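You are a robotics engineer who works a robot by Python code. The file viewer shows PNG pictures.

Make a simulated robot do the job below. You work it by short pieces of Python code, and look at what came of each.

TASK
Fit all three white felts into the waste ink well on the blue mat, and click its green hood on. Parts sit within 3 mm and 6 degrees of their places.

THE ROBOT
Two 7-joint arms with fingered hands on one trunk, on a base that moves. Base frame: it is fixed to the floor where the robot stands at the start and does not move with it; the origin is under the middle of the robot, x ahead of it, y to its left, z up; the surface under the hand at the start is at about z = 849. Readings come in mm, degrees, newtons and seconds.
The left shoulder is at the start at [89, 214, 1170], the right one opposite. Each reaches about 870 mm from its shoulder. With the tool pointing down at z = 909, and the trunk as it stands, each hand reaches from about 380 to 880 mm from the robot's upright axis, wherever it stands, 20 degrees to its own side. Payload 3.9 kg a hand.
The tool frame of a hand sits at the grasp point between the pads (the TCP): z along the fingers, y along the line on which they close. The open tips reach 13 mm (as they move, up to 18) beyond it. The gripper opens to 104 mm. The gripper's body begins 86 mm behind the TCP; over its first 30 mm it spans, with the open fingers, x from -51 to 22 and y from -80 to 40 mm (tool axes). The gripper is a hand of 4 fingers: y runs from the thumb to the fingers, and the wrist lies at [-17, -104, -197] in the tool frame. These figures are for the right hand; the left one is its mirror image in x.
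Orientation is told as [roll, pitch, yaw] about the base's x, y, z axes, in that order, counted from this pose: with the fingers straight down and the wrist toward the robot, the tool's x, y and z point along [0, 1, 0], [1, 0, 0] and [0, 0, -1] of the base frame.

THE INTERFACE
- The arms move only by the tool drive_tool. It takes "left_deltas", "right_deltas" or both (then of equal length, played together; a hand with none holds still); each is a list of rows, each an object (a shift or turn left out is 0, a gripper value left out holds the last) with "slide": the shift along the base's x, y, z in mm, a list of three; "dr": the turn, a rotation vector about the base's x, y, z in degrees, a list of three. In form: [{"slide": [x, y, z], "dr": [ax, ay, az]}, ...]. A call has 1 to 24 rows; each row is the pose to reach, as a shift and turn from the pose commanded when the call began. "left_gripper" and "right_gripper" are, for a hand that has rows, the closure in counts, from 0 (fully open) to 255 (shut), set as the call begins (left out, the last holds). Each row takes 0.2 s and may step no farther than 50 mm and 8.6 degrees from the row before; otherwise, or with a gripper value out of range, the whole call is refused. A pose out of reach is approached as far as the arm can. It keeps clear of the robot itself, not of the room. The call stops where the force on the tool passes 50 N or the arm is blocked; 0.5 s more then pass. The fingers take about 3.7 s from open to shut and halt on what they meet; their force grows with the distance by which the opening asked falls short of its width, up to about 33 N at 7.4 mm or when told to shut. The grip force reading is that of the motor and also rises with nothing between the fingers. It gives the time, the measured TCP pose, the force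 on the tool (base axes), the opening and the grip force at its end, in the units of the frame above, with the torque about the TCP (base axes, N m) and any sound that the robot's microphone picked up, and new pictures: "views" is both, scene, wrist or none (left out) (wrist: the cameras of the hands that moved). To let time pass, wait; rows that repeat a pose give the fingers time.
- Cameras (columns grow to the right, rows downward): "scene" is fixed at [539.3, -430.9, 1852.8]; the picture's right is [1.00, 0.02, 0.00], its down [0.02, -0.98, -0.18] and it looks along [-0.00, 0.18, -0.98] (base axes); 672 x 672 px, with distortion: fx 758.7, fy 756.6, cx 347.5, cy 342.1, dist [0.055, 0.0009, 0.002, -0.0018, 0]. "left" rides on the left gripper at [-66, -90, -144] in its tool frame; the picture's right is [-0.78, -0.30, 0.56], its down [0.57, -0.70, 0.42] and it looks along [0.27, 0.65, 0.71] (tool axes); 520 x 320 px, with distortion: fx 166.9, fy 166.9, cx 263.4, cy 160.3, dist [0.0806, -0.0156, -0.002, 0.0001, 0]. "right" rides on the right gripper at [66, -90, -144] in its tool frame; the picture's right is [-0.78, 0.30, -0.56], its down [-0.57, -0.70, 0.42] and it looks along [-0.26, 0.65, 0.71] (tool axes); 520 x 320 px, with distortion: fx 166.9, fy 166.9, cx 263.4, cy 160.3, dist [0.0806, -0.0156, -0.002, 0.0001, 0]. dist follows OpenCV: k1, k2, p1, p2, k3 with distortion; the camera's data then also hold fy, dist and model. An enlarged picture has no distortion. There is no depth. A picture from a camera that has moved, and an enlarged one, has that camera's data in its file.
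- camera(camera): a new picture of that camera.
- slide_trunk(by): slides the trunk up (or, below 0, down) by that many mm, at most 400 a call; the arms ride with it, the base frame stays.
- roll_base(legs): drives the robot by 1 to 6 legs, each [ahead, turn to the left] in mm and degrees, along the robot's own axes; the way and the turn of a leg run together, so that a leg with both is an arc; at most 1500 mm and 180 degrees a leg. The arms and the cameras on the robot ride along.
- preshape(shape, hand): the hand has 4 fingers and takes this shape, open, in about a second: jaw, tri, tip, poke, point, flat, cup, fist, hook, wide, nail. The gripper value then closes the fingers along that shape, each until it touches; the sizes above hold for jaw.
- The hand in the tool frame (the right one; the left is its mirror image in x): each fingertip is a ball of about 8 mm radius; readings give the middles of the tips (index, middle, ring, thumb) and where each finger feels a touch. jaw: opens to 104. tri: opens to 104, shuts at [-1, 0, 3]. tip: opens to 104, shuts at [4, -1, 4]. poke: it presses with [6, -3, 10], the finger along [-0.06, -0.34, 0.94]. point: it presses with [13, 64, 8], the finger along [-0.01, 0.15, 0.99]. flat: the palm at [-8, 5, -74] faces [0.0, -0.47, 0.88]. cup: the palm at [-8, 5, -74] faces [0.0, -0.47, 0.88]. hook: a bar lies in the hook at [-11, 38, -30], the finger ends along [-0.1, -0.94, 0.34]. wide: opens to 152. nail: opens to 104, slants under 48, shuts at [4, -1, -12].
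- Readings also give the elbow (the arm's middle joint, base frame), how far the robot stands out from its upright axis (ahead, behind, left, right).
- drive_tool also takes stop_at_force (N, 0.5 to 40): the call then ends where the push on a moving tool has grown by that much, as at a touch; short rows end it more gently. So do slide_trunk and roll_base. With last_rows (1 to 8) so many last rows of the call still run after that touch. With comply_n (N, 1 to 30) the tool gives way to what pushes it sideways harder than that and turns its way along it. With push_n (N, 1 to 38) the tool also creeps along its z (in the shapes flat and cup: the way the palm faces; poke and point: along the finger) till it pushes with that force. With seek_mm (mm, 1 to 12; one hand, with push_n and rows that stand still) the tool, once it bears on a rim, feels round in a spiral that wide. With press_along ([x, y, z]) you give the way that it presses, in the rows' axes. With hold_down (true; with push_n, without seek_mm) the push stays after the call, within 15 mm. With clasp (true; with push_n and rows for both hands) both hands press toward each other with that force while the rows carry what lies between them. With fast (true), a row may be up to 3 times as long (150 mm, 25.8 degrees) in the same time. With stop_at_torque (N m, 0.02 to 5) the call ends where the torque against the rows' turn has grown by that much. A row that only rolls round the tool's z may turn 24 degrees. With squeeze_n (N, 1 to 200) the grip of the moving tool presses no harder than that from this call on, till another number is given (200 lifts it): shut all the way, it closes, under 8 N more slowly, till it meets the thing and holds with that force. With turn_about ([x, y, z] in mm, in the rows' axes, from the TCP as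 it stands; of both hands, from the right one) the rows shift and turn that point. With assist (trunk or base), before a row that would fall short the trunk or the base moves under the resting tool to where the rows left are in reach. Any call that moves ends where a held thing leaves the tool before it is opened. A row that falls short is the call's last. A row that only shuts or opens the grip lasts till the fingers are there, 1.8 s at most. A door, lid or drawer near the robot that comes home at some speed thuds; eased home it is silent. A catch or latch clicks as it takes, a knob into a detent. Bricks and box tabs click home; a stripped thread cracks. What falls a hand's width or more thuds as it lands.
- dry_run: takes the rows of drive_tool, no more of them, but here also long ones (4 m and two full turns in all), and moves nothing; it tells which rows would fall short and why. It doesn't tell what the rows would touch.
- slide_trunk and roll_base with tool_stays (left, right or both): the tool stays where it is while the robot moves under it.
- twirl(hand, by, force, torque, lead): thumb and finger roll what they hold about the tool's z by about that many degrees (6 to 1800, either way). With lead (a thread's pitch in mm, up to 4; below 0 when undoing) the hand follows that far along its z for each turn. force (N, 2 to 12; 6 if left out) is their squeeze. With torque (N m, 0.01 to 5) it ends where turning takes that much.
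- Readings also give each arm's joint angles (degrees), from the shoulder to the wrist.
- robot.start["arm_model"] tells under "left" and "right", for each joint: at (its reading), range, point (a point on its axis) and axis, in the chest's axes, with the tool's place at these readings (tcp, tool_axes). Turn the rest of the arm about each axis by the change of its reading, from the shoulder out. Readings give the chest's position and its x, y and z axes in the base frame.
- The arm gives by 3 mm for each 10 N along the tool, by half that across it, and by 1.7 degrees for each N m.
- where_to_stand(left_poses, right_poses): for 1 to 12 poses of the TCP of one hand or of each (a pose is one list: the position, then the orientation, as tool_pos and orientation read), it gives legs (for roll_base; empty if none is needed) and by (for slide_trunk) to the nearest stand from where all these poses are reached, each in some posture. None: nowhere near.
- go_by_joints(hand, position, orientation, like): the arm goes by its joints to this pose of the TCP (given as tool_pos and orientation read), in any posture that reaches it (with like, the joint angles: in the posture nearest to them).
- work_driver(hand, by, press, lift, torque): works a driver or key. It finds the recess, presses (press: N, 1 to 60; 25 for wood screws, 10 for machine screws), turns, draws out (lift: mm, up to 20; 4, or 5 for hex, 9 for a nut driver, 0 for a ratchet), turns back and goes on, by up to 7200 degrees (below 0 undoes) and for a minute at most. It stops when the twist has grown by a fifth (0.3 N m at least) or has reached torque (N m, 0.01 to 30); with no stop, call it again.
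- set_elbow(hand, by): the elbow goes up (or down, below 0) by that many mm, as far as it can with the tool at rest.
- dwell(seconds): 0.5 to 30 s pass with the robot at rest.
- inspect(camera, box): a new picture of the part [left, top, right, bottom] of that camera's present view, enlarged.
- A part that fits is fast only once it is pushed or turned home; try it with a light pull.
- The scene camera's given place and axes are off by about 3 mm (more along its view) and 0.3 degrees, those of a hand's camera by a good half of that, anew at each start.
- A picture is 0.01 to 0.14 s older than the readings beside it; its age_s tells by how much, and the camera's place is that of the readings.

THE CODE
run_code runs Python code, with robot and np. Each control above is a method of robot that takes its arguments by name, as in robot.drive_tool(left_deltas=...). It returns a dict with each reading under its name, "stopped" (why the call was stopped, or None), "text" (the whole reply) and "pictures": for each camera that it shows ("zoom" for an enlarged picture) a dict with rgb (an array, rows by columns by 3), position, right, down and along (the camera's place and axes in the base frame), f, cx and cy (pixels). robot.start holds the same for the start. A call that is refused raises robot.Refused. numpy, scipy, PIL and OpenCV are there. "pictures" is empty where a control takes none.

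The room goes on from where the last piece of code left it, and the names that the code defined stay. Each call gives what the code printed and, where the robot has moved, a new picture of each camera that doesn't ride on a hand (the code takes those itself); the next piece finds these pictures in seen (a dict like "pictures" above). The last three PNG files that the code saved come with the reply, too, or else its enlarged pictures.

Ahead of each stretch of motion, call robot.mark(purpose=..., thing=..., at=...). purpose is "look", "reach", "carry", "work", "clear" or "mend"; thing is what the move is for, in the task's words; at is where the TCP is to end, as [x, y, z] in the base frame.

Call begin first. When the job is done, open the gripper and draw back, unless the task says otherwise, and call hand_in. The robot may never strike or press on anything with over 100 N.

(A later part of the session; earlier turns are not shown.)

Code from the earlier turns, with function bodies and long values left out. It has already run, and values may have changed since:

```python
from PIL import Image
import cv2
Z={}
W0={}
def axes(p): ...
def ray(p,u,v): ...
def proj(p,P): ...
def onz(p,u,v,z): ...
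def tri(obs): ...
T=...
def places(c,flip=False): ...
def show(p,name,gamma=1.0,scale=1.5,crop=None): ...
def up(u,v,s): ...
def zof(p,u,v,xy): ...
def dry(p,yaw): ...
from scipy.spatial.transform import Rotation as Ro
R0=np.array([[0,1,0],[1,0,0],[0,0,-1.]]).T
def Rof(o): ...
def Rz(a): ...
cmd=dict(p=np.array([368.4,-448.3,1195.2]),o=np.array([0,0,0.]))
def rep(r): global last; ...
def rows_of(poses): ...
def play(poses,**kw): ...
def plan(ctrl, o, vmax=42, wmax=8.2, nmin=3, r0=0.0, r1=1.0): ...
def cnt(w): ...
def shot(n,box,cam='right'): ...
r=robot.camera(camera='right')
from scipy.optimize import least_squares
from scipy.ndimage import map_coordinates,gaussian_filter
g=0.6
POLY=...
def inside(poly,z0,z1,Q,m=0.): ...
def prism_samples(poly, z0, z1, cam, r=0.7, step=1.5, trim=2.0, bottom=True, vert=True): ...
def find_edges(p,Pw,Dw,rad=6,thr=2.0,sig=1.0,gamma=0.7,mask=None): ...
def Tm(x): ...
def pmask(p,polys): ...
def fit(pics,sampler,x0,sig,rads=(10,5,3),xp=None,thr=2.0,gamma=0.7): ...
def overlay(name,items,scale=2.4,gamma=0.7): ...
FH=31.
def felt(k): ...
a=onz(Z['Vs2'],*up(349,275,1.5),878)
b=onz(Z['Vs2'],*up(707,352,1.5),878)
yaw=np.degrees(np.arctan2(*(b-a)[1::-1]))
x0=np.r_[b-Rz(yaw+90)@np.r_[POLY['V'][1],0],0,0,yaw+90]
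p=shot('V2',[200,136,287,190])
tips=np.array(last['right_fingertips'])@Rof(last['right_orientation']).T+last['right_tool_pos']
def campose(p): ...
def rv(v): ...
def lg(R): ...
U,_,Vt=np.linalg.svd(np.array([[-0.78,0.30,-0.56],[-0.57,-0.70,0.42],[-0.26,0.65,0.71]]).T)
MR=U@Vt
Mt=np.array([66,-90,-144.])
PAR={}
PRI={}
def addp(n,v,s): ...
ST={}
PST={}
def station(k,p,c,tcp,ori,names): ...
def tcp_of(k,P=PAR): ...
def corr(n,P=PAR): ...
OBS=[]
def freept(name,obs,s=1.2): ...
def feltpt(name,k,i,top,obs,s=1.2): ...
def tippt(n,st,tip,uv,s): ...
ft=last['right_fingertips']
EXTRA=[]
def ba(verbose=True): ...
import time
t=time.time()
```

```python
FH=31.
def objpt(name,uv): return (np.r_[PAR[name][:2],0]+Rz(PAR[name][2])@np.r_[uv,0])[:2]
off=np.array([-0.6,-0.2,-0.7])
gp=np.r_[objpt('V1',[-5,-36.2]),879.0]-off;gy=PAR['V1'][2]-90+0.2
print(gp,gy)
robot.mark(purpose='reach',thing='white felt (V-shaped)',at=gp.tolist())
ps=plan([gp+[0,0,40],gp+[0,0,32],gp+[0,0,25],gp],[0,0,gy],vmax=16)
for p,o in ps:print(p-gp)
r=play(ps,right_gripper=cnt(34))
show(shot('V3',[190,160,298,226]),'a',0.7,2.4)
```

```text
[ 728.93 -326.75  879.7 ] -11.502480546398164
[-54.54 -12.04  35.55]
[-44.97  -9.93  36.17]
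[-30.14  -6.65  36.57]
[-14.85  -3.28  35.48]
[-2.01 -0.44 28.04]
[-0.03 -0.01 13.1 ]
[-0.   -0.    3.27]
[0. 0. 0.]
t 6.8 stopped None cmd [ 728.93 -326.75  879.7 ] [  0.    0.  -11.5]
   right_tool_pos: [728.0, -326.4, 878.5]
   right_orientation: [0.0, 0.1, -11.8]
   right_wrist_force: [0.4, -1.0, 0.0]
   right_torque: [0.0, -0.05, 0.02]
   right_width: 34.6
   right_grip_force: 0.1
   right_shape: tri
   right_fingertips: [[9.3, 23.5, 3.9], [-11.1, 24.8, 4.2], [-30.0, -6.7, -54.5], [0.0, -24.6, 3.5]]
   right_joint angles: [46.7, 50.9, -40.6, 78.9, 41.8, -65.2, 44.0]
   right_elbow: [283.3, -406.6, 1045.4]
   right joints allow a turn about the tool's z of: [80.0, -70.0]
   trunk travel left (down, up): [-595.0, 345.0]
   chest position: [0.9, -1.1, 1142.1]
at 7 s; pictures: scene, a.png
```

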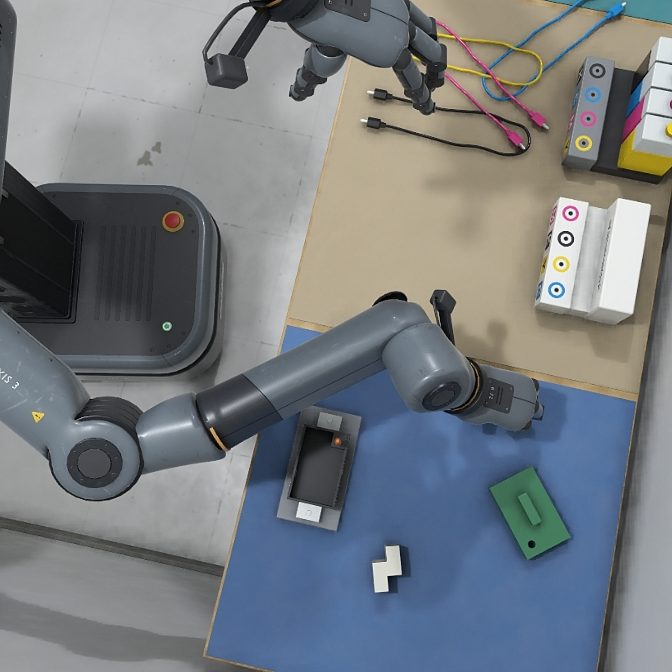

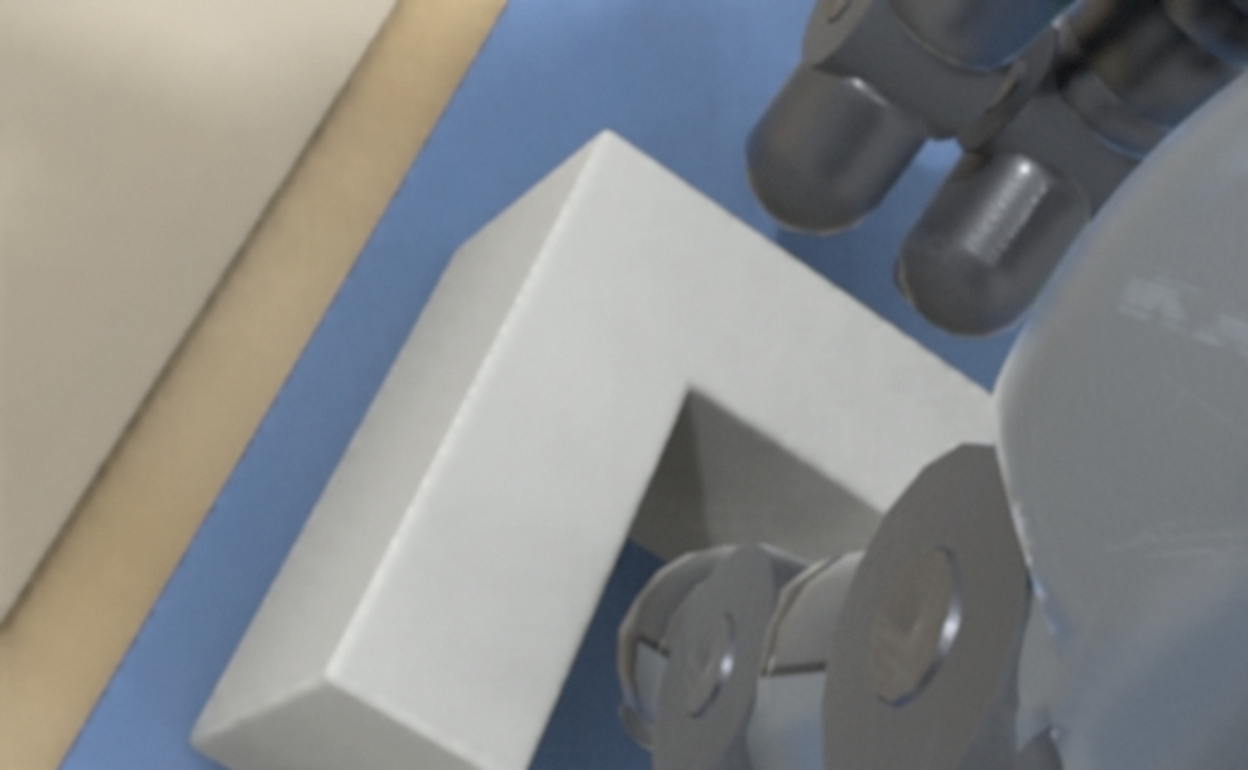

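```python
def intool(p):
    q=dict(p);R=rv(PAR['Mb'][3:]+PAR['Me'][3:])@MR;t=Mt+PAR['Mb'][:3]+PAR['Me'][:3]
    R=R0@R;t=R0@t   # hand frame: base-like axes at yaw 0, origin at the TCP
    q.update(position=t,right=R[:,0],down=R[:,1],along=R[:,2]);return q
def hold(n=1): return [(cmd['p'].copy(),cmd['o'].copy())]*n
p=shot('V3b',[170,165,300,245])
r=play(hold(2),right_gripper=255,squeeze_n=12)
p2=shot('V4',[170,165,300,245])
show(p,'a',0.7,2.4);show(p2,'b',0.7,2.4)
```

```text
t 9.1 stopped None cmd [ 728.93 -326.75  879.7 ] [  0.    0.  -11.5]
   right_tool_pos: [727.8, -326.4, 878.9]
   right_orientation: [0.0, 0.1, -11.7]
   right_wrist_force: [-0.3, 0.2, 0.9]
   right_mean force: [0.1, 0.18, 0.16]
   right_torque: [-0.02, -0.01, -0.04]
   right_width: 11.9
   right_grip_force: 12.4
   right_shape: tri
   right_fingertips: [[7.3, 13.7, 3.6], [-11.3, 11.6, 3.8], [-30.6, -6.6, -61.7], [0.0, -14.7, 3.3]]
   right_touch: [[8.7, 8.6, 2.3], [-11.4, 6.6, 4.3], -, [-0.1, -9.5, 2.8]]
   right_joint angles: [46.7, 51.0, -40.6, 79.0, 41.8, -65.2, 44.0]
   right_elbow: [283.3, -406.6, 1045.4]
   right joints allow a turn about the tool's z of: [80.0, -70.0]
   trunk travel left (down, up): [-595.0, 345.0]
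   chest position: [0.7, -1.0, 1142.1]
at 9 s; pictures: scene, a.png, b.png
```

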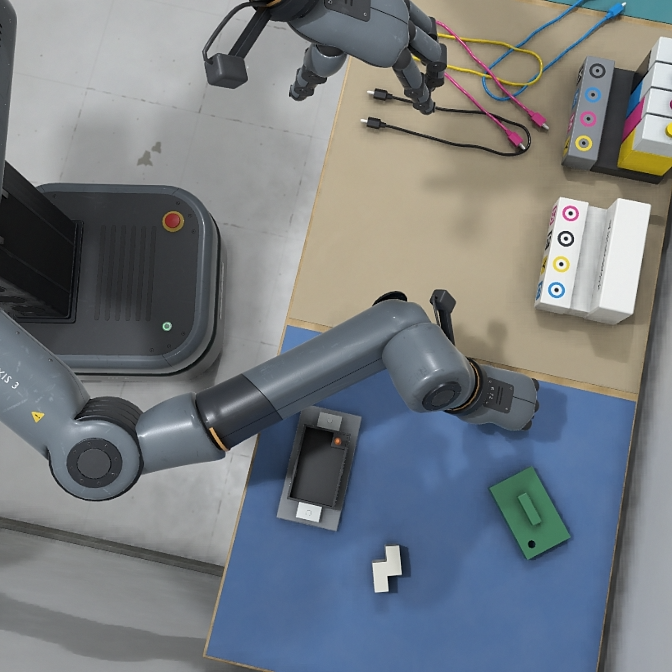

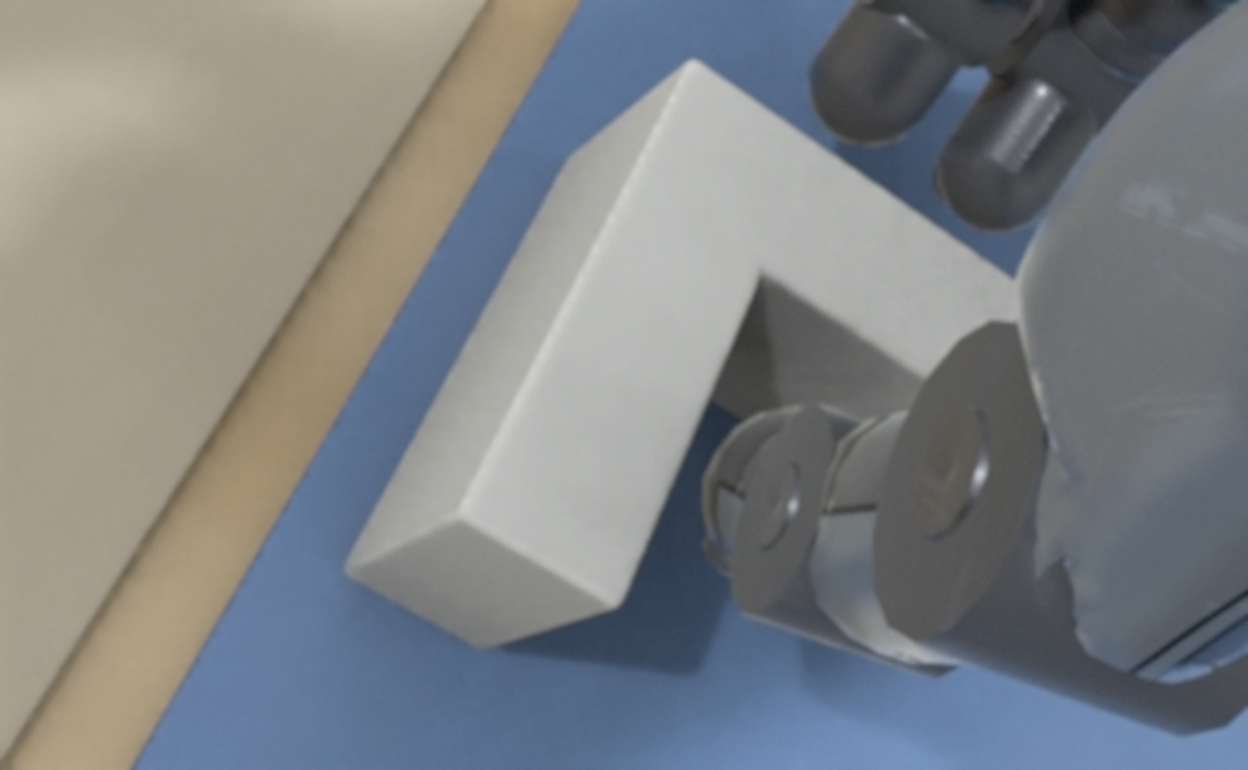

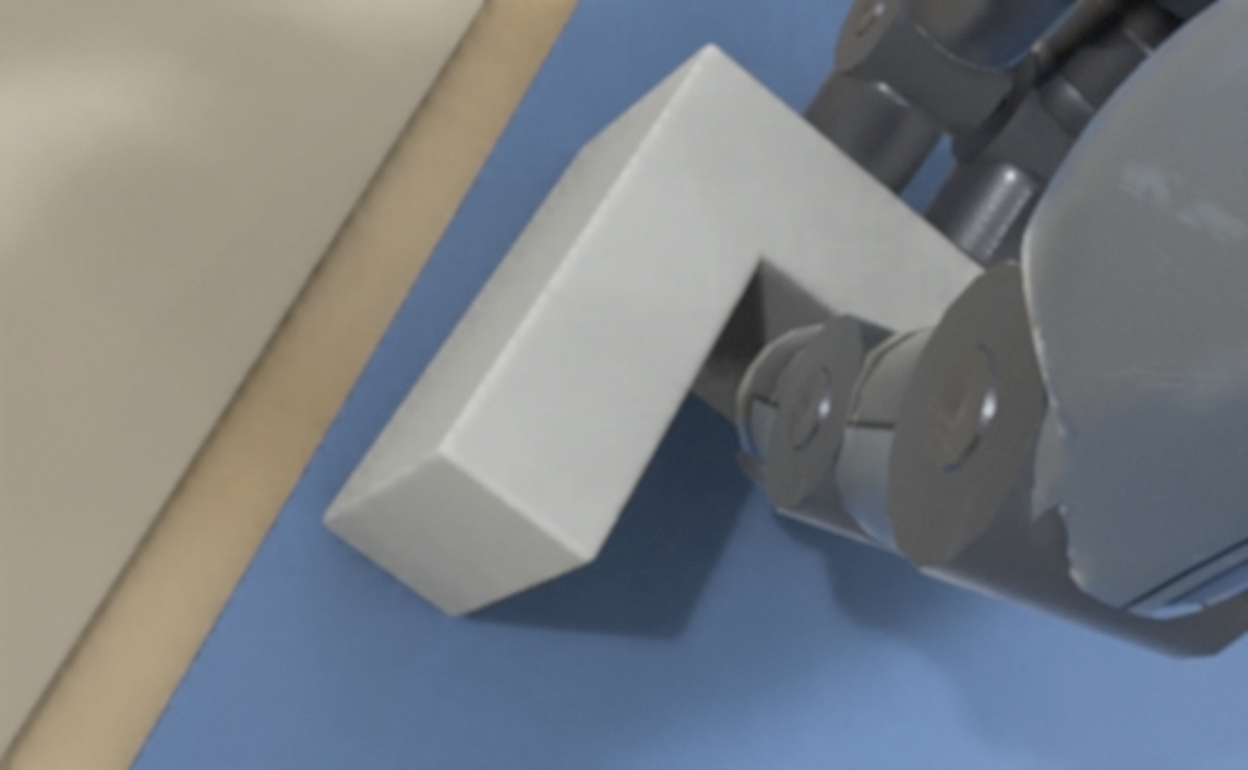

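```python
def M(p,polys,s=2.4): p['mask']=pmask(p,[np.array(q)/s for q in polys])
M(Z['V3b'],[[(690,440),(740,395),(900,380),(990,260),(1248,0),(1248,770),(690,770)],[(800,0),(800,110),(850,150),(990,240),(1248,0)]])
M(Z['V4'],[[(720,400),(760,320),(830,295),(950,280),(1248,0),(1248,770),(720,770)]])
xa,oa=fit([intool(Z['V3b'])],felt('V'),[-36,5,2,0,0,90],[5,5,5,3,3,5],rads=(12,6,3))
xb,ob=fit([intool(Z['V4'])],felt('V'),[-36,9,2,0,0,84],[5,5,5,3,3,5],rads=(12,6,3))
overlay('a',[(xa,oa[0])]);overlay('b',[(xb,ob[0])])
def byedge(x,o):
    p,Pl,uv,n,nm=o;R,t=Tm(x);r=((proj(p,Pl@R.T+t)-uv)*n).sum(1);nm=np.array(nm)
    print({k:(round(float(np.median(r[nm==k])),2),int((nm==k).sum())) for k in sorted(set(nm.tolist()))})
byedge(xa,oa[0]);byedge(xb,ob[0])
```

```text
fit [-36.63   5.23   3.84  -0.21  -0.12  89.95] sd [0.11 0.09 0.22 0.16 0.12 0.1 ] n 203 med 0.53
fit [-35.84   8.78   4.64   1.36  -0.25  83.95] sd [0.11 0.09 0.24 0.16 0.12 0.1 ] n 195 med 0.39
{'b1': (-0.17, 33), 'b2': (0.47, 9), 'b4': (-1.41, 2), 't0': (-0.15, 26), 't1': (-0.77, 33), 't2': (0.24, 9), 't3': (-1.11, 22), 't4': (-1.34, 12), 'v1': (-0.53, 19), 'v2': (-1.03, 19), 'v3': (0.12, 19)}
{'b1': (-0.19, 33), 'b2': (0.42, 9), 'b4': (-1.72, 4), 't0': (-0.02, 24), 't1': (-0.84, 33), 't2': (0.08, 9), 't3': (-0.97, 22), 't4': (-1.37, 4), 'v1': (-0.37, 19), 'v2': (-1.33, 19), 'v3': (0.07, 19)}
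at 9 s; pictures: a.png, b.png
```

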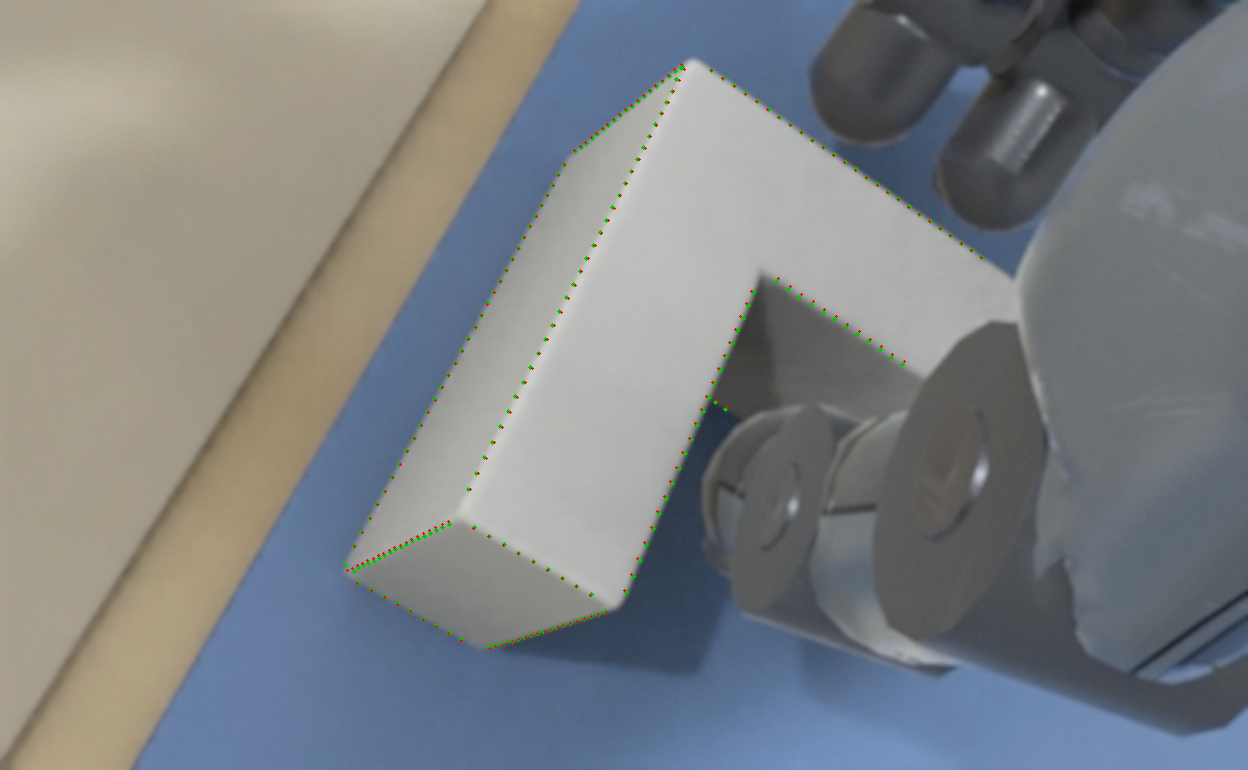

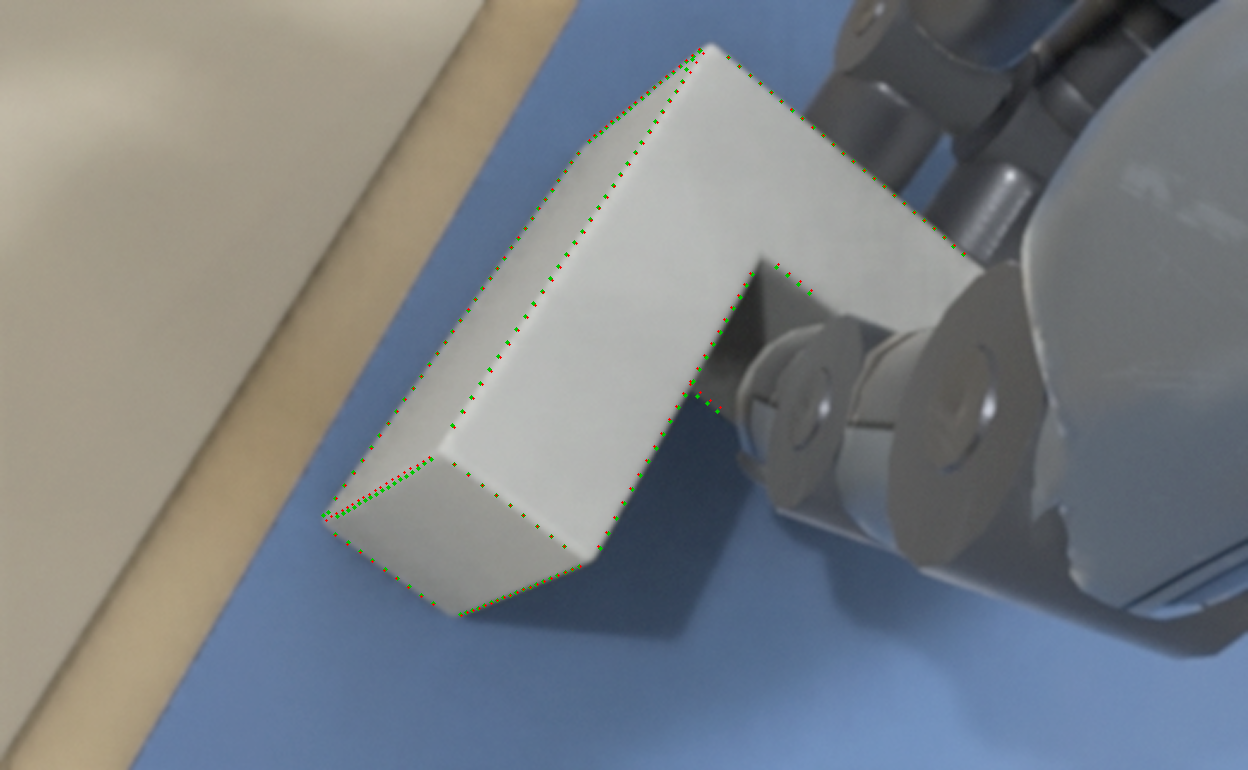

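```python
A=corr('wellA');B=corr('wellB');zz=880
X=np.array([onz(A,*up(206,166,1.5),zz),onz(A,*up(873,315,1.5),zz),onz(B,*up(776,858,1.5),zz),onz(B,*up(96,703,1.5),zz)])
d=np.roll(X,-1,0)-X;print(np.c_[X[:,:2],np.linalg.norm(d,axis=1),np.degrees(np.arctan2(d[:,1],d[:,0]))],X.mean(0))
wc=X.mean(0);wy=-11.58
def hand_for(xin,org,yaw):
    Ri,ti=Tm(xin);Rh=Rz(yaw)@Ri.T
    return np.array(org)-Rh@ti,Ro.from_matrix(Rh).as_euler('xyz',degrees=True)
xin=xb.copy();xin[:3]+=[0.4,-0.3,-1.0]
hp,ho=hand_for(xin,wc+Rz(wy)@[0,1.5,0]+[0,0,31+6],wy);hp-=off;ho[2]+=0.2
print(hp,ho)
p0=cmd['p'].copy()
ps=plan([p0+[0,0,75],(p0+hp)/2+[0,-20,85],hp+[0,0,55],hp],ho,vmax=34,wmax=8,r0=0.08,r1=0.92)
for p,o in ps:print(p,o)
t=robot.dry_run(right_deltas=rows_of(ps))['text'];print(t)
if t.startswith('every'):
    robot.mark(purpose='carry',thing='white felt (V-shaped)',at=(hp-[0,0,24]).tolist())
    r=play(ps,views='wrist');show(r['pictures']['right'],'a',0.7,2)
    show(shot('V5',[170,165,300,245]),'b',0.6,2.4);show(shot('V5w',[120,165,310,282]),'c',0.5,2.4)
```

```text
[[ 486.31 -366.04   60.73  -11.55]
 [ 545.81 -378.19   96.65 -101.59]
 [ 526.39 -472.88   60.84  168.42]
 [ 466.79 -460.67   96.62   78.34]] [ 506.33 -419.44  880.  ]
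[ 495.34 -452.31  914.94] [ -0.39  -1.33 -95.33]
[ 728.84 -326.82  883.12] [  0.    0.  -11.5]
[ 727.43 -327.81  893.2 ] [ -0.01  -0.03 -13.1 ]
[ 721.47 -331.87  908.61] [ -0.04  -0.13 -19.4 ]
[ 707.71 -340.91  925.83] [ -0.07  -0.24 -26.96]
[ 686.01 -354.57  941.07] [ -0.11  -0.36 -34.52]
[ 661.27 -369.42  951.62] [ -0.14  -0.48 -42.08]
[ 635.26 -384.34  958.39] [ -0.18  -0.6  -49.64]
[ 608.48 -398.99  962.01] [ -0.21  -0.72 -57.2 ]
[ 581.22 -413.18  962.61] [ -0.25  -0.84 -64.76]
[ 553.77 -426.7   959.76] [ -0.29  -0.96 -72.32]
[ 527.5  -438.85  952.44] [ -0.32  -1.08 -79.88]
[ 508.24 -447.16  941.15] [ -0.36  -1.2  -87.44]
[ 498.16 -451.23  928.15] [ -0.39  -1.3  -93.73]
[ 495.51 -452.24  918.36] [ -0.39  -1.33 -95.33]
[ 495.34 -452.31  914.94] [ -0.39  -1.33 -95.33]
every row is in reach
right fingertips at the last pose, as now bent (base frame): [[501.0, -467.0, 910.0], [482.0, -464.0, 910.0], [466.0, -441.0, 975.0], [496.0, -438.0, 911.0]]
t 12.6 stopped None cmd [ 495.34 -452.31  914.94] [ -0.39  -1.33 -95.33]
   right_tool_pos: [495.0, -452.6, 914.3]
   right_orientation: [-0.2, -1.2, -95.1]
   right_wrist_force: [0.8, 0.4, 0.1]
   right_torque: [-0.04, 0.0, -0.03]
   right_width: 11.8
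   right_grip_force: 11.7
   right_shape: tri
   right_fingertips: [[7.3, 13.7, 3.6], [-11.3, 11.6, 3.8], [-30.0, -5.2, -63.4], [0.0, -14.7, 3.3]]
   right_touch: [[9.3, 10.0, 2.8], [-11.0, 7.1, 3.7], -, [0.3, -9.6, 3.0]]
   right_joint angles: [28.2, 79.6, -34.5, 115.9, 51.6, -113.0, 129.4]
   right_elbow: [171.3, -491.9, 1105.2]
   right joints allow a turn about the tool's z of: [40.0, -90.0]
   trunk travel left (down, up): [-595.0, 345.0]
   chest position: [0.8, -1.0, 1142.2]
at 13 s; pictures: scene, a.png, b.png, c.png
```

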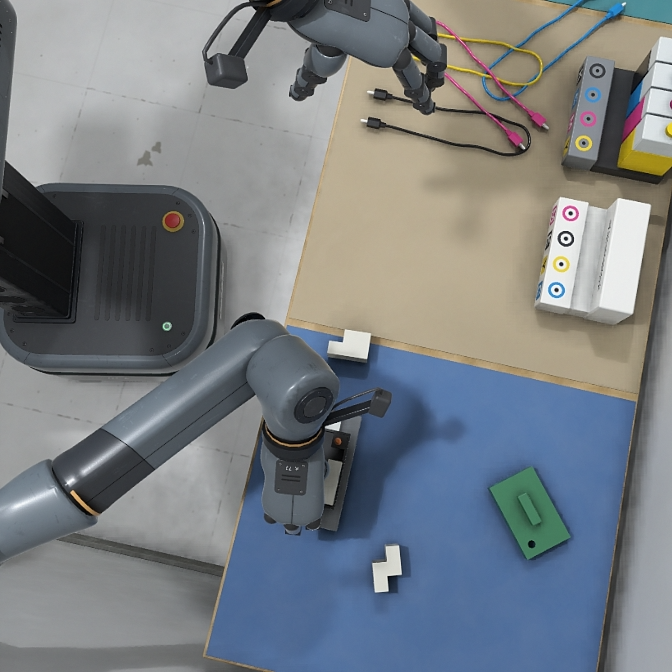

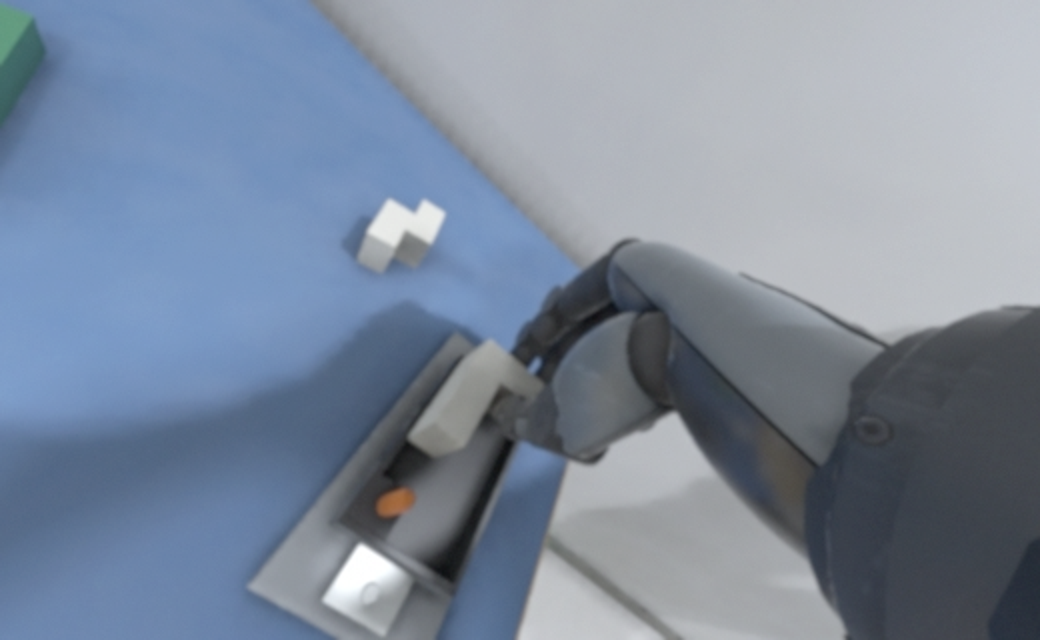

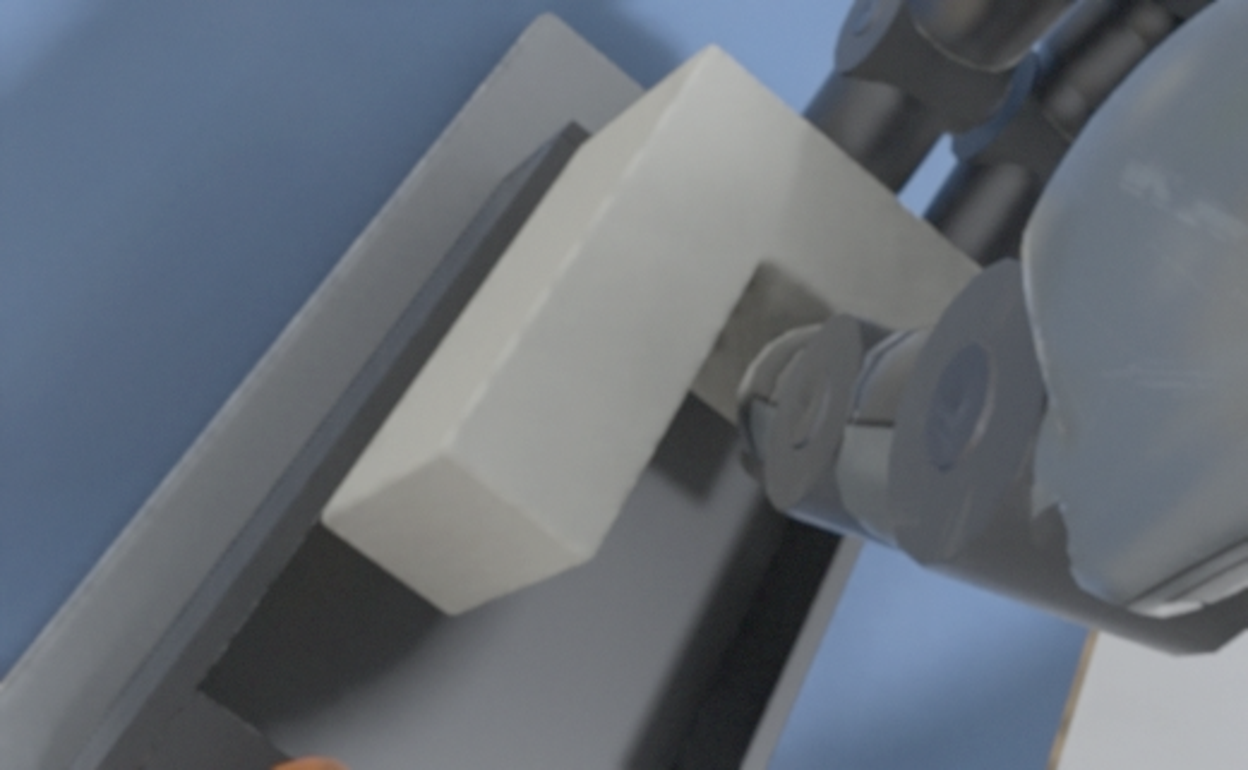

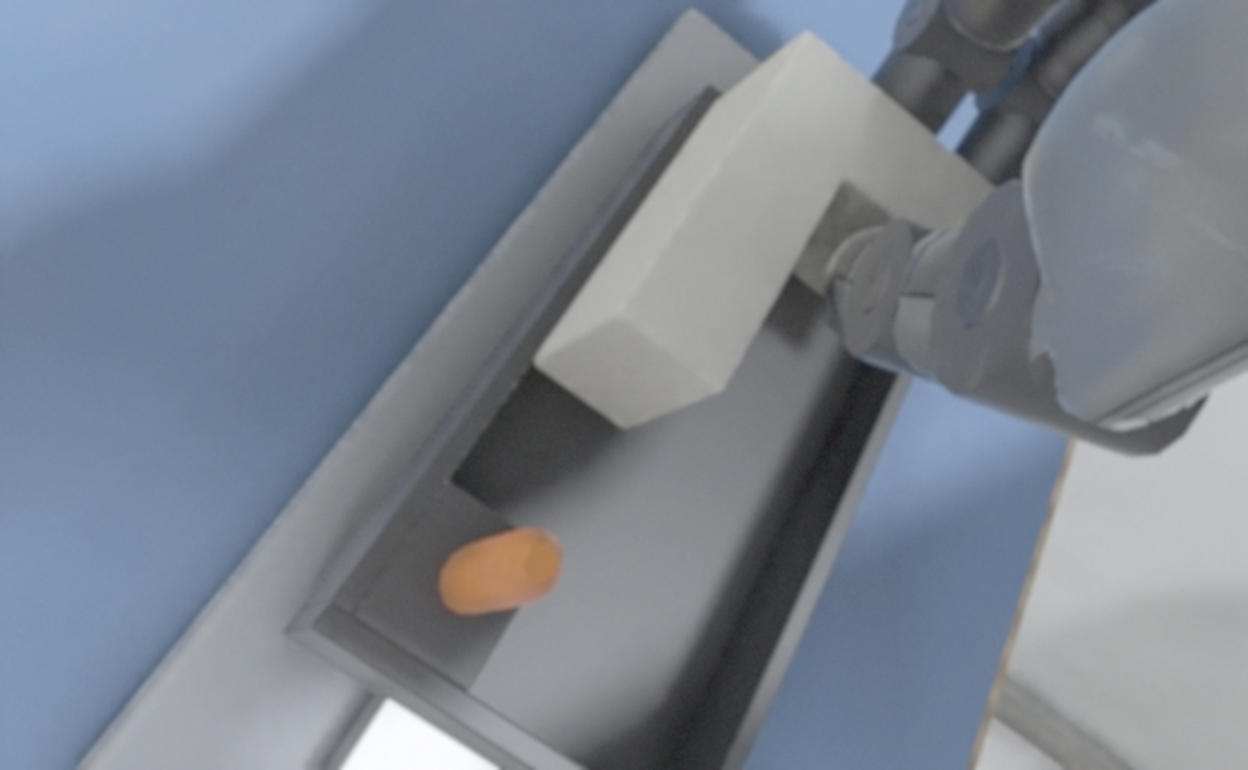

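```python
show(shot('V5s',[290,445,360,515],'scene'),'c',0.6,1.5);PST['V5s']='scene'
shot('V5S',[160,90,247,144]);shot('V5x',[120,220,250,300])
# general edge models with free sizes
addp('fd',[18,0.6,0.6],[0.1,0.3,0.4])  # cell, gap, edge radius
addp('wd',[30.35,48.3,3.0,30,18,22,0.2],[.3,.3,.2,2,2,2,.3]) # half outer sizes, wall, rim height, depth, outer height, radius
addp('W',[wc[0],wc[1],wy],[50]*3)
CELL=dict(V=[(0,0,1,1),(3,0,-1,1),(3,3,-1,-1),(2,3,1,-1),(2,1,1,-1),(0,1,1,-1)],P=[(0,1,1,1),(2,1,-1,1),(2,3,-1,-1),(1,3,-1,-1),(1,4,-1,-1),(0,4,1,-1)],
 S=[(1,3,1,1),(3,3,-1,1),(3,4,-1,-1),(2,4,-1,-1),(2,5,-1,-1),(0,5,1,-1),(0,4,1,1),(1,4,1,1)])
def polyof(k,P=PAR):
    c=np.array(CELL[k],float);return (c[:,:2]-[1.5,2.5])*P['fd'][0]+c[:,2:]*P['fd'][1]
def pedges(poly,z0,z1,r,pre=''):
    E={};n=len(poly)
    for i in range(n):
        a,b,c=poly[i],poly[(i+1)%n],poly[(i+2)%n];d=np.sign(np.round(b-a));d2=np.sign(np.round(c-b))
        N=np.array([d[1],-d[0],0]);N2=np.array([d2[1],-d2[0],0])
        E[f'{pre}t{i}']=(np.array([*a,z1]),np.array([*b,z1]),N,np.array([0,0,1.]),r)
        E[f'{pre}b{i}']=(np.array([*a,z0]),np.array([*b,z0]),N,np.array([0,0,-1.]),0 if pre else r)
        if d[0]*d2[1]-d[1]*d2[0]>0:E[f'{pre}v{(i+1)%n}']=(np.array([*b,z0]),np.array([*b,z1]),N,N2,r)
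    return E
def wellpolys(P=PAR):
    a,b,t=P['wd'][:3];ai,bi=a-t,b-t;c=P['fd'][0]
    return np.array([(-a,-b),(a,-b),(a,b),(-a,b)]),np.array([(-ai,-bi),(-ai,bi),(ai-c,bi),(ai-c,bi-c),(ai,bi-c),(ai,-bi)])
def edges(kind,P=PAR):
    if kind in CELL:return pedges(polyof(kind,P),-P['FH'][0],0,P['fd'][2])
    if kind=='W':
        o,i=wellpolys(P);w=P['wd'];return {**pedges(o,-w[5],0,w[6],'o'),**pedges(i,-w[4],0,w[6],'i')}
def solid(kind,Q):
    if kind in CELL:return inside(polyof(kind),-PAR['FH'][0],0,Q)
    o,i=wellpolys();w=PAR['wd'];return inside(o,-w[5],0,Q)&~inside(i,-w[4]-.2,1,Q)
def pose_tab(n): return lambda P:(Rz(P[n][2]),np.array([P[n][0],P[n][1],P['tab'][0]+P['FH'][0]]))
def pose_well(P): return Rz(P['W'][2]),np.array([P['W'][0],P['W'][1],P['tab'][0]+P['wd'][3]])
def pose_hand(n,st):
    def f(P):
        R,t=tcp_of(st,P);R=R@R0.T;Ri,ti=Tm(P[n]);return R@Ri,t+R@ti
    return f
EO={}
def grab(n,kind,pose,rad=4,occ=(),skip=(),only=None,thr=1.5,gamma=0.6,tag=None):
    p=corr(n);R,t=pose(PAR);cam=R.T@(p['position']-t);rec=[];pts=[]
    for nm,(a,b,n1,n2,r) in edges(kind).items():
        if nm in skip or (only and nm not in only):continue
        Ln=np.linalg.norm(b-a);d=(b-a)/Ln;w=cam-(a+b)/2;dist=np.linalg.norm(w);w/=dist;v1,v2=n1@w>0.015,n2@w>0.015
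        if not(v1 or v2):continue
        if v1 and v2:m=(n1+n2)/2**.5
        else:m=np.cross(d,w);m/=np.linalg.norm(m);m*=np.sign(m@(n1+n2))
        ofs=m-n1-n2;ss=np.arange(1.5,Ln-1.4,1.0)/Ln;Q=a+np.outer(ss,b-a)
        Wv=cam-Q;Wv/=np.linalg.norm(Wv,axis=1)[:,None];Ry=Q[:,None]+np.arange(.8,80,.8)[None,:,None]*Wv[:,None]+0.05*(n1+n2)
        hid=solid(kind,Ry).any(1)
        for k2,p2 in occ:
            R2,t2=p2(PAR);hid|=solid(k2,(Ry@R.T+t-t2)@R2).any(1)
        hid=np.convolve(hid,[1,1,1],'same')>0
        ss=ss[~hid];Q=Q[~hid]+r*ofs
        if len(ss)<5:continue
        e=find_edges(p,Q@R.T+t,np.tile(R@d,(len(Q),1)),rad,thr=thr,gamma=gamma,mask=p.get('mask'))
        if len(e)<5:continue
        ii=e[:,0].astype(int);uv0=proj(p,Q[ii]@R.T+t);nn=e[0,3:5];dv=(e[:,1:3]-uv0)@nn;s=ss[ii]
        if np.linalg.norm(uv0[0]-uv0[-1])<14:continue
        wt=1/(1+((dv-np.median(dv))/1.)**2)
        for _ in range(6):
            c=np.polyfit(s,dv,1,w=np.sqrt(wt));rr=dv-np.polyval(c,s);wt=1/(1+(rr/.4)**2)
        ok=abs(rr)<0.9
        if ok.sum()<5 or ok.mean()<0.55:continue
        pxmm=p['f']/((R@(a+b)/2+t-p['position'])@p['along'])
        sg=np.hypot(0.3+0.8/np.sqrt(ok.sum()),pxmm*(0.2 if v1 and v2 else 0.07))
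        for sv in np.percentile(s[ok],[12,88]):
            uv=proj(p,(a+sv*(b-a)+r*ofs)@R.T+t)[0]+nn*np.polyval(c,sv);rec.append((nm,sv,ofs,uv,nn,sg))
        pts+=list(e[ok,1:3])
    EO[(n,tag or kind)]=(kind,pose,rec,pts)
def eres(P,detail=False):
    C={};E={};out={}
    for (n,tag),(kind,pose,rec,_) in EO.items():
        if not rec:continue
        if n not in C:C[n]=corr(n,P)
        if kind not in E:E[kind]=edges(kind,P)
        R,t=pose(P);e=E[kind]
        Q=np.array([e[nm][0]+sv*(e[nm][1]-e[nm][0])+e[nm][4]*ofs for nm,sv,ofs,_,_,_ in rec])
        r=((proj(C[n],Q@R.T+t)-np.array([x[3] for x in rec]))*np.array([x[4] for x in rec])).sum(1)/np.array([x[5] for x in rec])
        out[(n,tag)]=r
    if detail:return out
    r=np.concatenate(list(out.values()));return r/(1+r*r/4)**.35
EXTRA[:]=[eres]
def ereport(keys=None):
    for k,r in eres(PAR,True).items():
        if keys is None or k[0] in keys:print(k,len(r),'rms %.2f'%np.sqrt((r**2).mean()),[(x[0],round(float(v),1)) for x,v in zip(EO[k][2],r) if abs(v)>2.5])
def draw(name,n,scale=2.4,gamma=.6):
    p=corr(n);a=(255*(p['rgb']/255.)**gamma).astype(np.uint8);a=cv2.resize(a,None,fx=scale,fy=scale,interpolation=cv2.INTER_CUBIC)
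    f=lambda q:tuple(np.round((q+.5)*scale-.5).astype(int).tolist())
    for (n2,tag),(kind,pose,rec,pts) in EO.items():
        if n2!=n:continue
        R,t=pose(PAR);e=edges(kind)
        for q in pts:cv2.circle(a,f(q),1,(0,200,0),-1)
        for nm,sv,ofs,uv,nn,sg in rec:
            q=proj(p,(e[nm][0]+sv*(e[nm][1]-e[nm][0])+e[nm][4]*ofs)@R.T+t)[0];cv2.circle(a,f(q),2,(255,0,0),-1);cv2.putText(a,nm,f(q+2),0,.4,(255,255,0))
    Image.fromarray(a).save(name+'.png')
def st_from(k,names): p=Z[names[0]];station(k,p,p['cmd'],p['tcp'],p['ori'],names);PAR[k]=PAR['c0'].copy()
st_from('s2',['V3b','V3','V4']);st_from('s3',['V5','V5w','V5S','V5x'])
addp('Vh',xin,[50]*6)
# seed points
def modelpt(n,pose,f,uv,s=2): OBS.append((n,lambda P:pose(P)[1]+pose(P)[0]@f(P),uv,s))
n0=len(OBS)
for n,po,pp in [('V3b',pose_tab('V1'),[(692,56),(460,517),(617,609),(343,571)]),('V5',pose_hand('Vh','s3'),[(711,42),(443,451),(593,559),(320,518)])]:
    for (i,b),uv in zip([(1,0),(2,0),(3,0),(2,1)],pp): modelpt(n,po,lambda P,i=i,b=b:np.r_[polyof('V',P)[i],-b*P['FH'][0]],up(*uv,2.4))
modelpt('V5',pose_well,lambda P:np.r_[wellpolys(P)[0][1],0],up(573,119,2.4));modelpt('V5w',pose_well,lambda P:np.r_[wellpolys(P)[0][2],0],up(314,628,2.4))
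modelpt('V5w',pose_well,lambda P:np.r_[wellpolys(P)[1][4],0],up(448,481,2.4))
for n,i,uv in [('wellA',3,(206,166)),('wellA',2,(873,315)),('wellB',1,(776,858)),('wellB',0,(96,703))]: modelpt(n,pose_well,lambda P,i=i:np.r_[wellpolys(P)[0][i],0],up(*uv,1.5))
OBS.append(('V5w',lambda P:P['post_top'],up(541,560,2.4),3))
t=time.time();ba(False);print(time.time()-t)
Z['V5']['mask']=Z['V4']['mask']
M(Z['V2'],[[(780,470),(860,340),(1248,0),(1248,770),(900,600),(800,570)]])
M(Z['V5w'],[[(810,280),(850,215),(990,185),(1248,0),(1248,460),(830,380)],[(430,560),(520,515),(575,540),(560,610),(450,630)]])
M(Z['Vs2'],[[(0,370),(600,370),(660,430),(680,570),(760,600),(760,1008),(0,1008)]],1.5)
M(Z['VL2'],[[(385,320),(440,390),(500,390),(600,0),(380,0)]],2)
G=[('V','V',pose_tab('V0'),{}),('LPV','V',pose_tab('V0'),{}),('RPV','V',pose_tab('V0'),{}),('P','P',pose_tab('P0'),{}),('LPV','P',pose_tab('P0'),{}),('RPV','P',pose_tab('P0'),{}),
 ('f3','S',pose_tab('S0'),{}),('RS','S',pose_tab('S0'),{}),('V5S','S',pose_tab('S0'),{}),('V2','V',pose_tab('V1'),{}),('Vs2','V',pose_tab('V1'),{}),('VL2','V',pose_tab('V1'),{}),('V3b','V',pose_tab('V1'),{}),
 ('V5','V',pose_hand('Vh','s3'),{}),('V5','W',pose_well,dict(occ=[('V',pose_hand('Vh','s3'))],thr=.8)),('V5w','W',pose_well,dict(occ=[('V',pose_hand('Vh','s3'))],thr=.8)),
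 ('wellA','W',pose_well,dict(thr=.8)),('wellB','W',pose_well,dict(thr=.8)),('Lwell','W',pose_well,dict(thr=.8)),('Rwell2','W',pose_well,dict(thr=.8))]
for rad in (6,3):
    for n,k,po,kw in G:grab(n,k,po,rad,**kw)
    ba(rad==3);print(time.time()-t)
ereport();draw('a','V5');draw('b','V5w')
```

```text
Traceback (most recent call last):
  File "code18", line 107, in <module>
    t=time.time();ba(False);print(time.time()-t)
                  ~~^^^^^^^
  File "code13", line 73, in ba
    so=least_squares(res,np.concatenate([PAR[k] for k in ks]),max_nfev=12);PAR.update(un(so.x));SD=un(np.sqrt(np.diag(np.linalg.inv(so.jac.T@so.jac))))
  File "code13", line 71, in res
    for f in EXTRA:r.append(f(P))
                            ~^^^
  File "code18", line 80, in eres
    r=np.concatenate(list(out.values()));return r/(1+r*r/4)**.35
ValueError: need at least one array to concatenate
at 13 s; pictures: c.png
```

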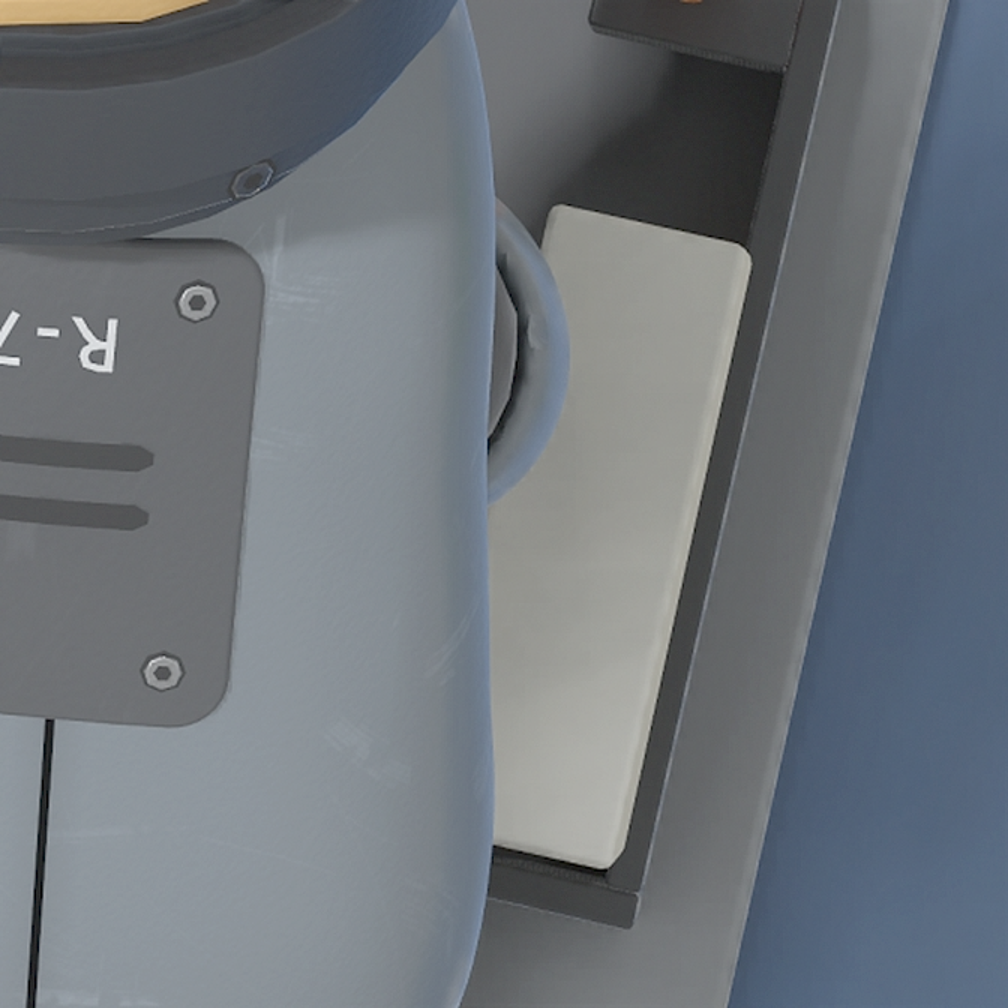

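```python
EXTRA[:]=[]
t=time.time();ba(False);print(time.time()-t)
EXTRA[:]=[eres]
Z['V5']['mask']=Z['V4']['mask']
M(Z['V2'],[[(780,470),(860,340),(1248,0),(1248,770),(900,600),(800,570)]])
M(Z['V5w'],[[(810,280),(850,215),(990,185),(1248,0),(1248,460),(830,380)],[(430,560),(520,515),(575,540),(560,610),(450,630)]])
M(Z['Vs2'],[[(0,370),(600,370),(660,430),(680,570),(760,600),(760,1008),(0,1008)]],1.5)
M(Z['VL2'],[[(385,320),(440,390),(500,390),(600,0),(380,0)]],2)
M(Z['V5s'],[[(0,0),(480,0),(510,190),(555,250),(585,380),(510,520),(505,1008),(0,1008)]],1.5)
vh=pose_hand('Vh','s3')
G=[('V','V',pose_tab('V0'),{}),('LPV','V',pose_tab('V0'),{}),('RPV','V',pose_tab('V0'),{}),('P','P',pose_tab('P0'),{}),('LPV','P',pose_tab('P0'),{}),('RPV','P',pose_tab('P0'),{}),
 ('f3','S',pose_tab('S0'),{}),('RS','S',pose_tab('S0'),{}),('V5S','S',pose_tab('S0'),{}),('V2','V',pose_tab('V1'),{}),('Vs2','V',pose_tab('V1'),{}),('VL2','V',pose_tab('V1'),{}),('V3b','V',pose_tab('V1'),{}),
 ('V5','V',vh,{}),('V5s','V',vh,{}),('V5','W',pose_well,dict(occ=[('V',vh)],thr=.8)),('V5w','W',pose_well,dict(occ=[('V',vh)],thr=.8)),
 ('wellA','W',pose_well,dict(thr=.8)),('wellB','W',pose_well,dict(thr=.8)),('Lwell','W',pose_well,dict(thr=.8)),('Rwell2','W',pose_well,dict(thr=.8))]
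OBS[:]=[(n,f,uv,s*1.7) for n,f,uv,s in OBS]
for rad in (7,3):
    for n,k,po,kw in G:grab(n,k,po,rad,**kw)
    ba(rad==3);print(time.time()-t)
ereport();draw('a','V5');draw('b','V5w');draw('c','V5s',1.5)
def rel(kind,pose):
    R,t=pose(PAR);Rw,tw=pose_well(PAR);Rr=Rw.T@R;tr=Rw.T@(t-tw);po=polyof(kind)
    print('angles in well',Ro.from_matrix(Rr).as_euler('xyz',degrees=True))
    Bm=np.c_[po,-np.ones(len(po))*PAR['FH'][0]]@Rr.T+tr;print(np.c_[po,Bm-np.c_[po,np.zeros(len(po))]]);return Rr,tr
rel('V',vh)
```

```text
rms 0.6514903075503584 [('RPV', array([313, 136]), array([2.61, 0.17]))]
4.541256427764893
rms 0.4539311883783313 []
23.281423568725586
scene [ 2.64 -2.56  4.53  0.06 -0.01 -0.02] +- [1.19 1.17 1.06 0.07 0.07 0.08]
left [ 0.6  -0.58  1.25 -0.24 -0.15  0.01] +- [0.86 0.97 0.93 0.11 0.08 0.08]
Mb [-0.39  0.25  1.26 -0.04 -0.03  0.09] +- [0.48 0.47 0.48 0.1  0.1  0.1 ]
Me [ 1.67 -1.01 -0.29  0.05 -0.11 -0.1 ] +- [0.48 0.5  0.82 0.09 0.08 0.1 ]
c0 [-0.42 -0.24 -0.76  0.04  0.05 -0.07] +- [0.39 0.39 0.41 0.1  0.1  0.11]
tab [850.11] +- [0.79]
FH [31.32] +- [0.12]
s0 [-0.07 -0.08 -0.68  0.04 -0.04 -0.04] +- [0.41 0.41 0.42 0.08 0.08 0.08]
s1 [-0.73 -0.47 -1.2   0.08  0.19 -0.27] +- [0.36 0.35 0.38 0.09 0.09 0.09]
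V0 [ 637.89 -336.4    90.69] +- [0.37 0.39 0.11]
V1 [ 693.06 -314.06   78.33] +- [0.4  0.42 0.12]
P0 [ 542.22 -251.16   82.16] +- [0.38 0.37 0.12]
S0 [ 566.32 -545.19  -84.2 ] +- [0.44 0.41 0.11]
hood_hole [ 775.35 -510.45  867.02] +- [0.73 0.68 1.71]
hood_c1 [ 779.09 -413.91  866.43] +- [0.77 0.64 1.91]
hood_c2 [ 723.93 -442.46  866.2 ] +- [0.68 0.61 1.8 ]
hood_c3 [ 769.73 -529.17  866.89] +- [0.72 0.7  1.71]
hood_c4 [ 824.09 -500.28  867.87] +- [0.81 0.72 1.82]
post_top [ 529.26 -388.26  907.59] +- [0.49 0.54 1.37]
rim_c1 [ 544.9  -378.01  880.05] +- [0.53 0.57 1.56]
rim_c2 [ 485.03 -366.32  880.06] +- [0.5  0.56 1.49]
block_c [ 520.46 -394.39  879.22] +- [0.51 0.57 1.49]
fd [18.    0.47  0.44] +- [0.02 0.02 0.1 ]
wd [30.5  48.42  3.11 29.5  17.9  21.2   0.28] +- [0.04 0.06 0.04 0.22 0.22 0.23 0.13]
W [ 505.62 -419.36  -11.52] +- [0.36 0.36 0.09]
s2 [-1.09 -0.01 -1.33 -0.    0.13 -0.2 ] +- [0.37 0.37 0.39 0.1  0.1  0.1 ]
s3 [ 0.05 -0.48 -0.11  0.06 -0.05  0.19] +- [0.42 0.41 0.36 0.09 0.09 0.08]
Vh [-35.99   9.26   4.2    1.54  -0.5   83.81] +- [0.34 0.33 0.8  0.29 0.21 0.16]
rms 0.46010093010466213 []
42.53491520881653
('V', 'V') 28 rms 0.74 []
('LPV', 'V') 26 rms 0.50 []
('RPV', 'V') 24 rms 1.36 [('b3', 2.7), ('b3', 5.1)]
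('P', 'P') 18 rms 0.49 []
('LPV', 'P') 20 rms 0.53 []
('RPV', 'P') 24 rms 0.75 []
('f3', 'S') 32 rms 0.50 []
('RS', 'S') 32 rms 0.81 []
('V5S', 'S') 28 rms 0.50 []
('V2', 'V') 20 rms 0.51 []
('Vs2', 'V') 10 rms 0.89 []
('VL2', 'V') 22 rms 1.08 [('v2', 3.4), ('v2', 2.9)]
('V3b', 'V') 20 rms 0.76 []
('V5', 'V') 20 rms 1.11 [('t1', 2.8)]
('V5s', 'V') 6 rms 0.40 []
('V5', 'W') 12 rms 1.47 [('it3', -3.7)]
('V5w', 'W') 24 rms 1.51 [('ob2', 3.1), ('it1', 2.6), ('it3', -2.6), ('it3', -2.5)]
('wellA', 'W') 22 rms 1.08 []
('wellB', 'W') 16 rms 1.03 []
('Lwell', 'W') 28 rms 1.42 [('ot1', -5.5), ('ob2', 3.6), ('iv3', 2.8)]
('Rwell2', 'W') 38 rms 1.65 [('ib1', 3.9), ('iv3', -2.5), ('ib5', 5.2), ('ib5', 5.4)]
angles in well [ 0.25 -0.28  0.19]
[[-26.53 -44.53   2.17   2.13   6.94]
 [ 26.53 -44.53   2.16   2.31   7.2 ]
 [ 26.53   8.53   1.99   2.31   7.43]
 [  9.47   8.53   1.99   2.25   7.35]
 [  9.47 -27.46   2.11   2.25   7.19]
 [-26.53 -27.46   2.11   2.13   7.01]]
at 13 s; pictures: a.png, b.png, c.png
```

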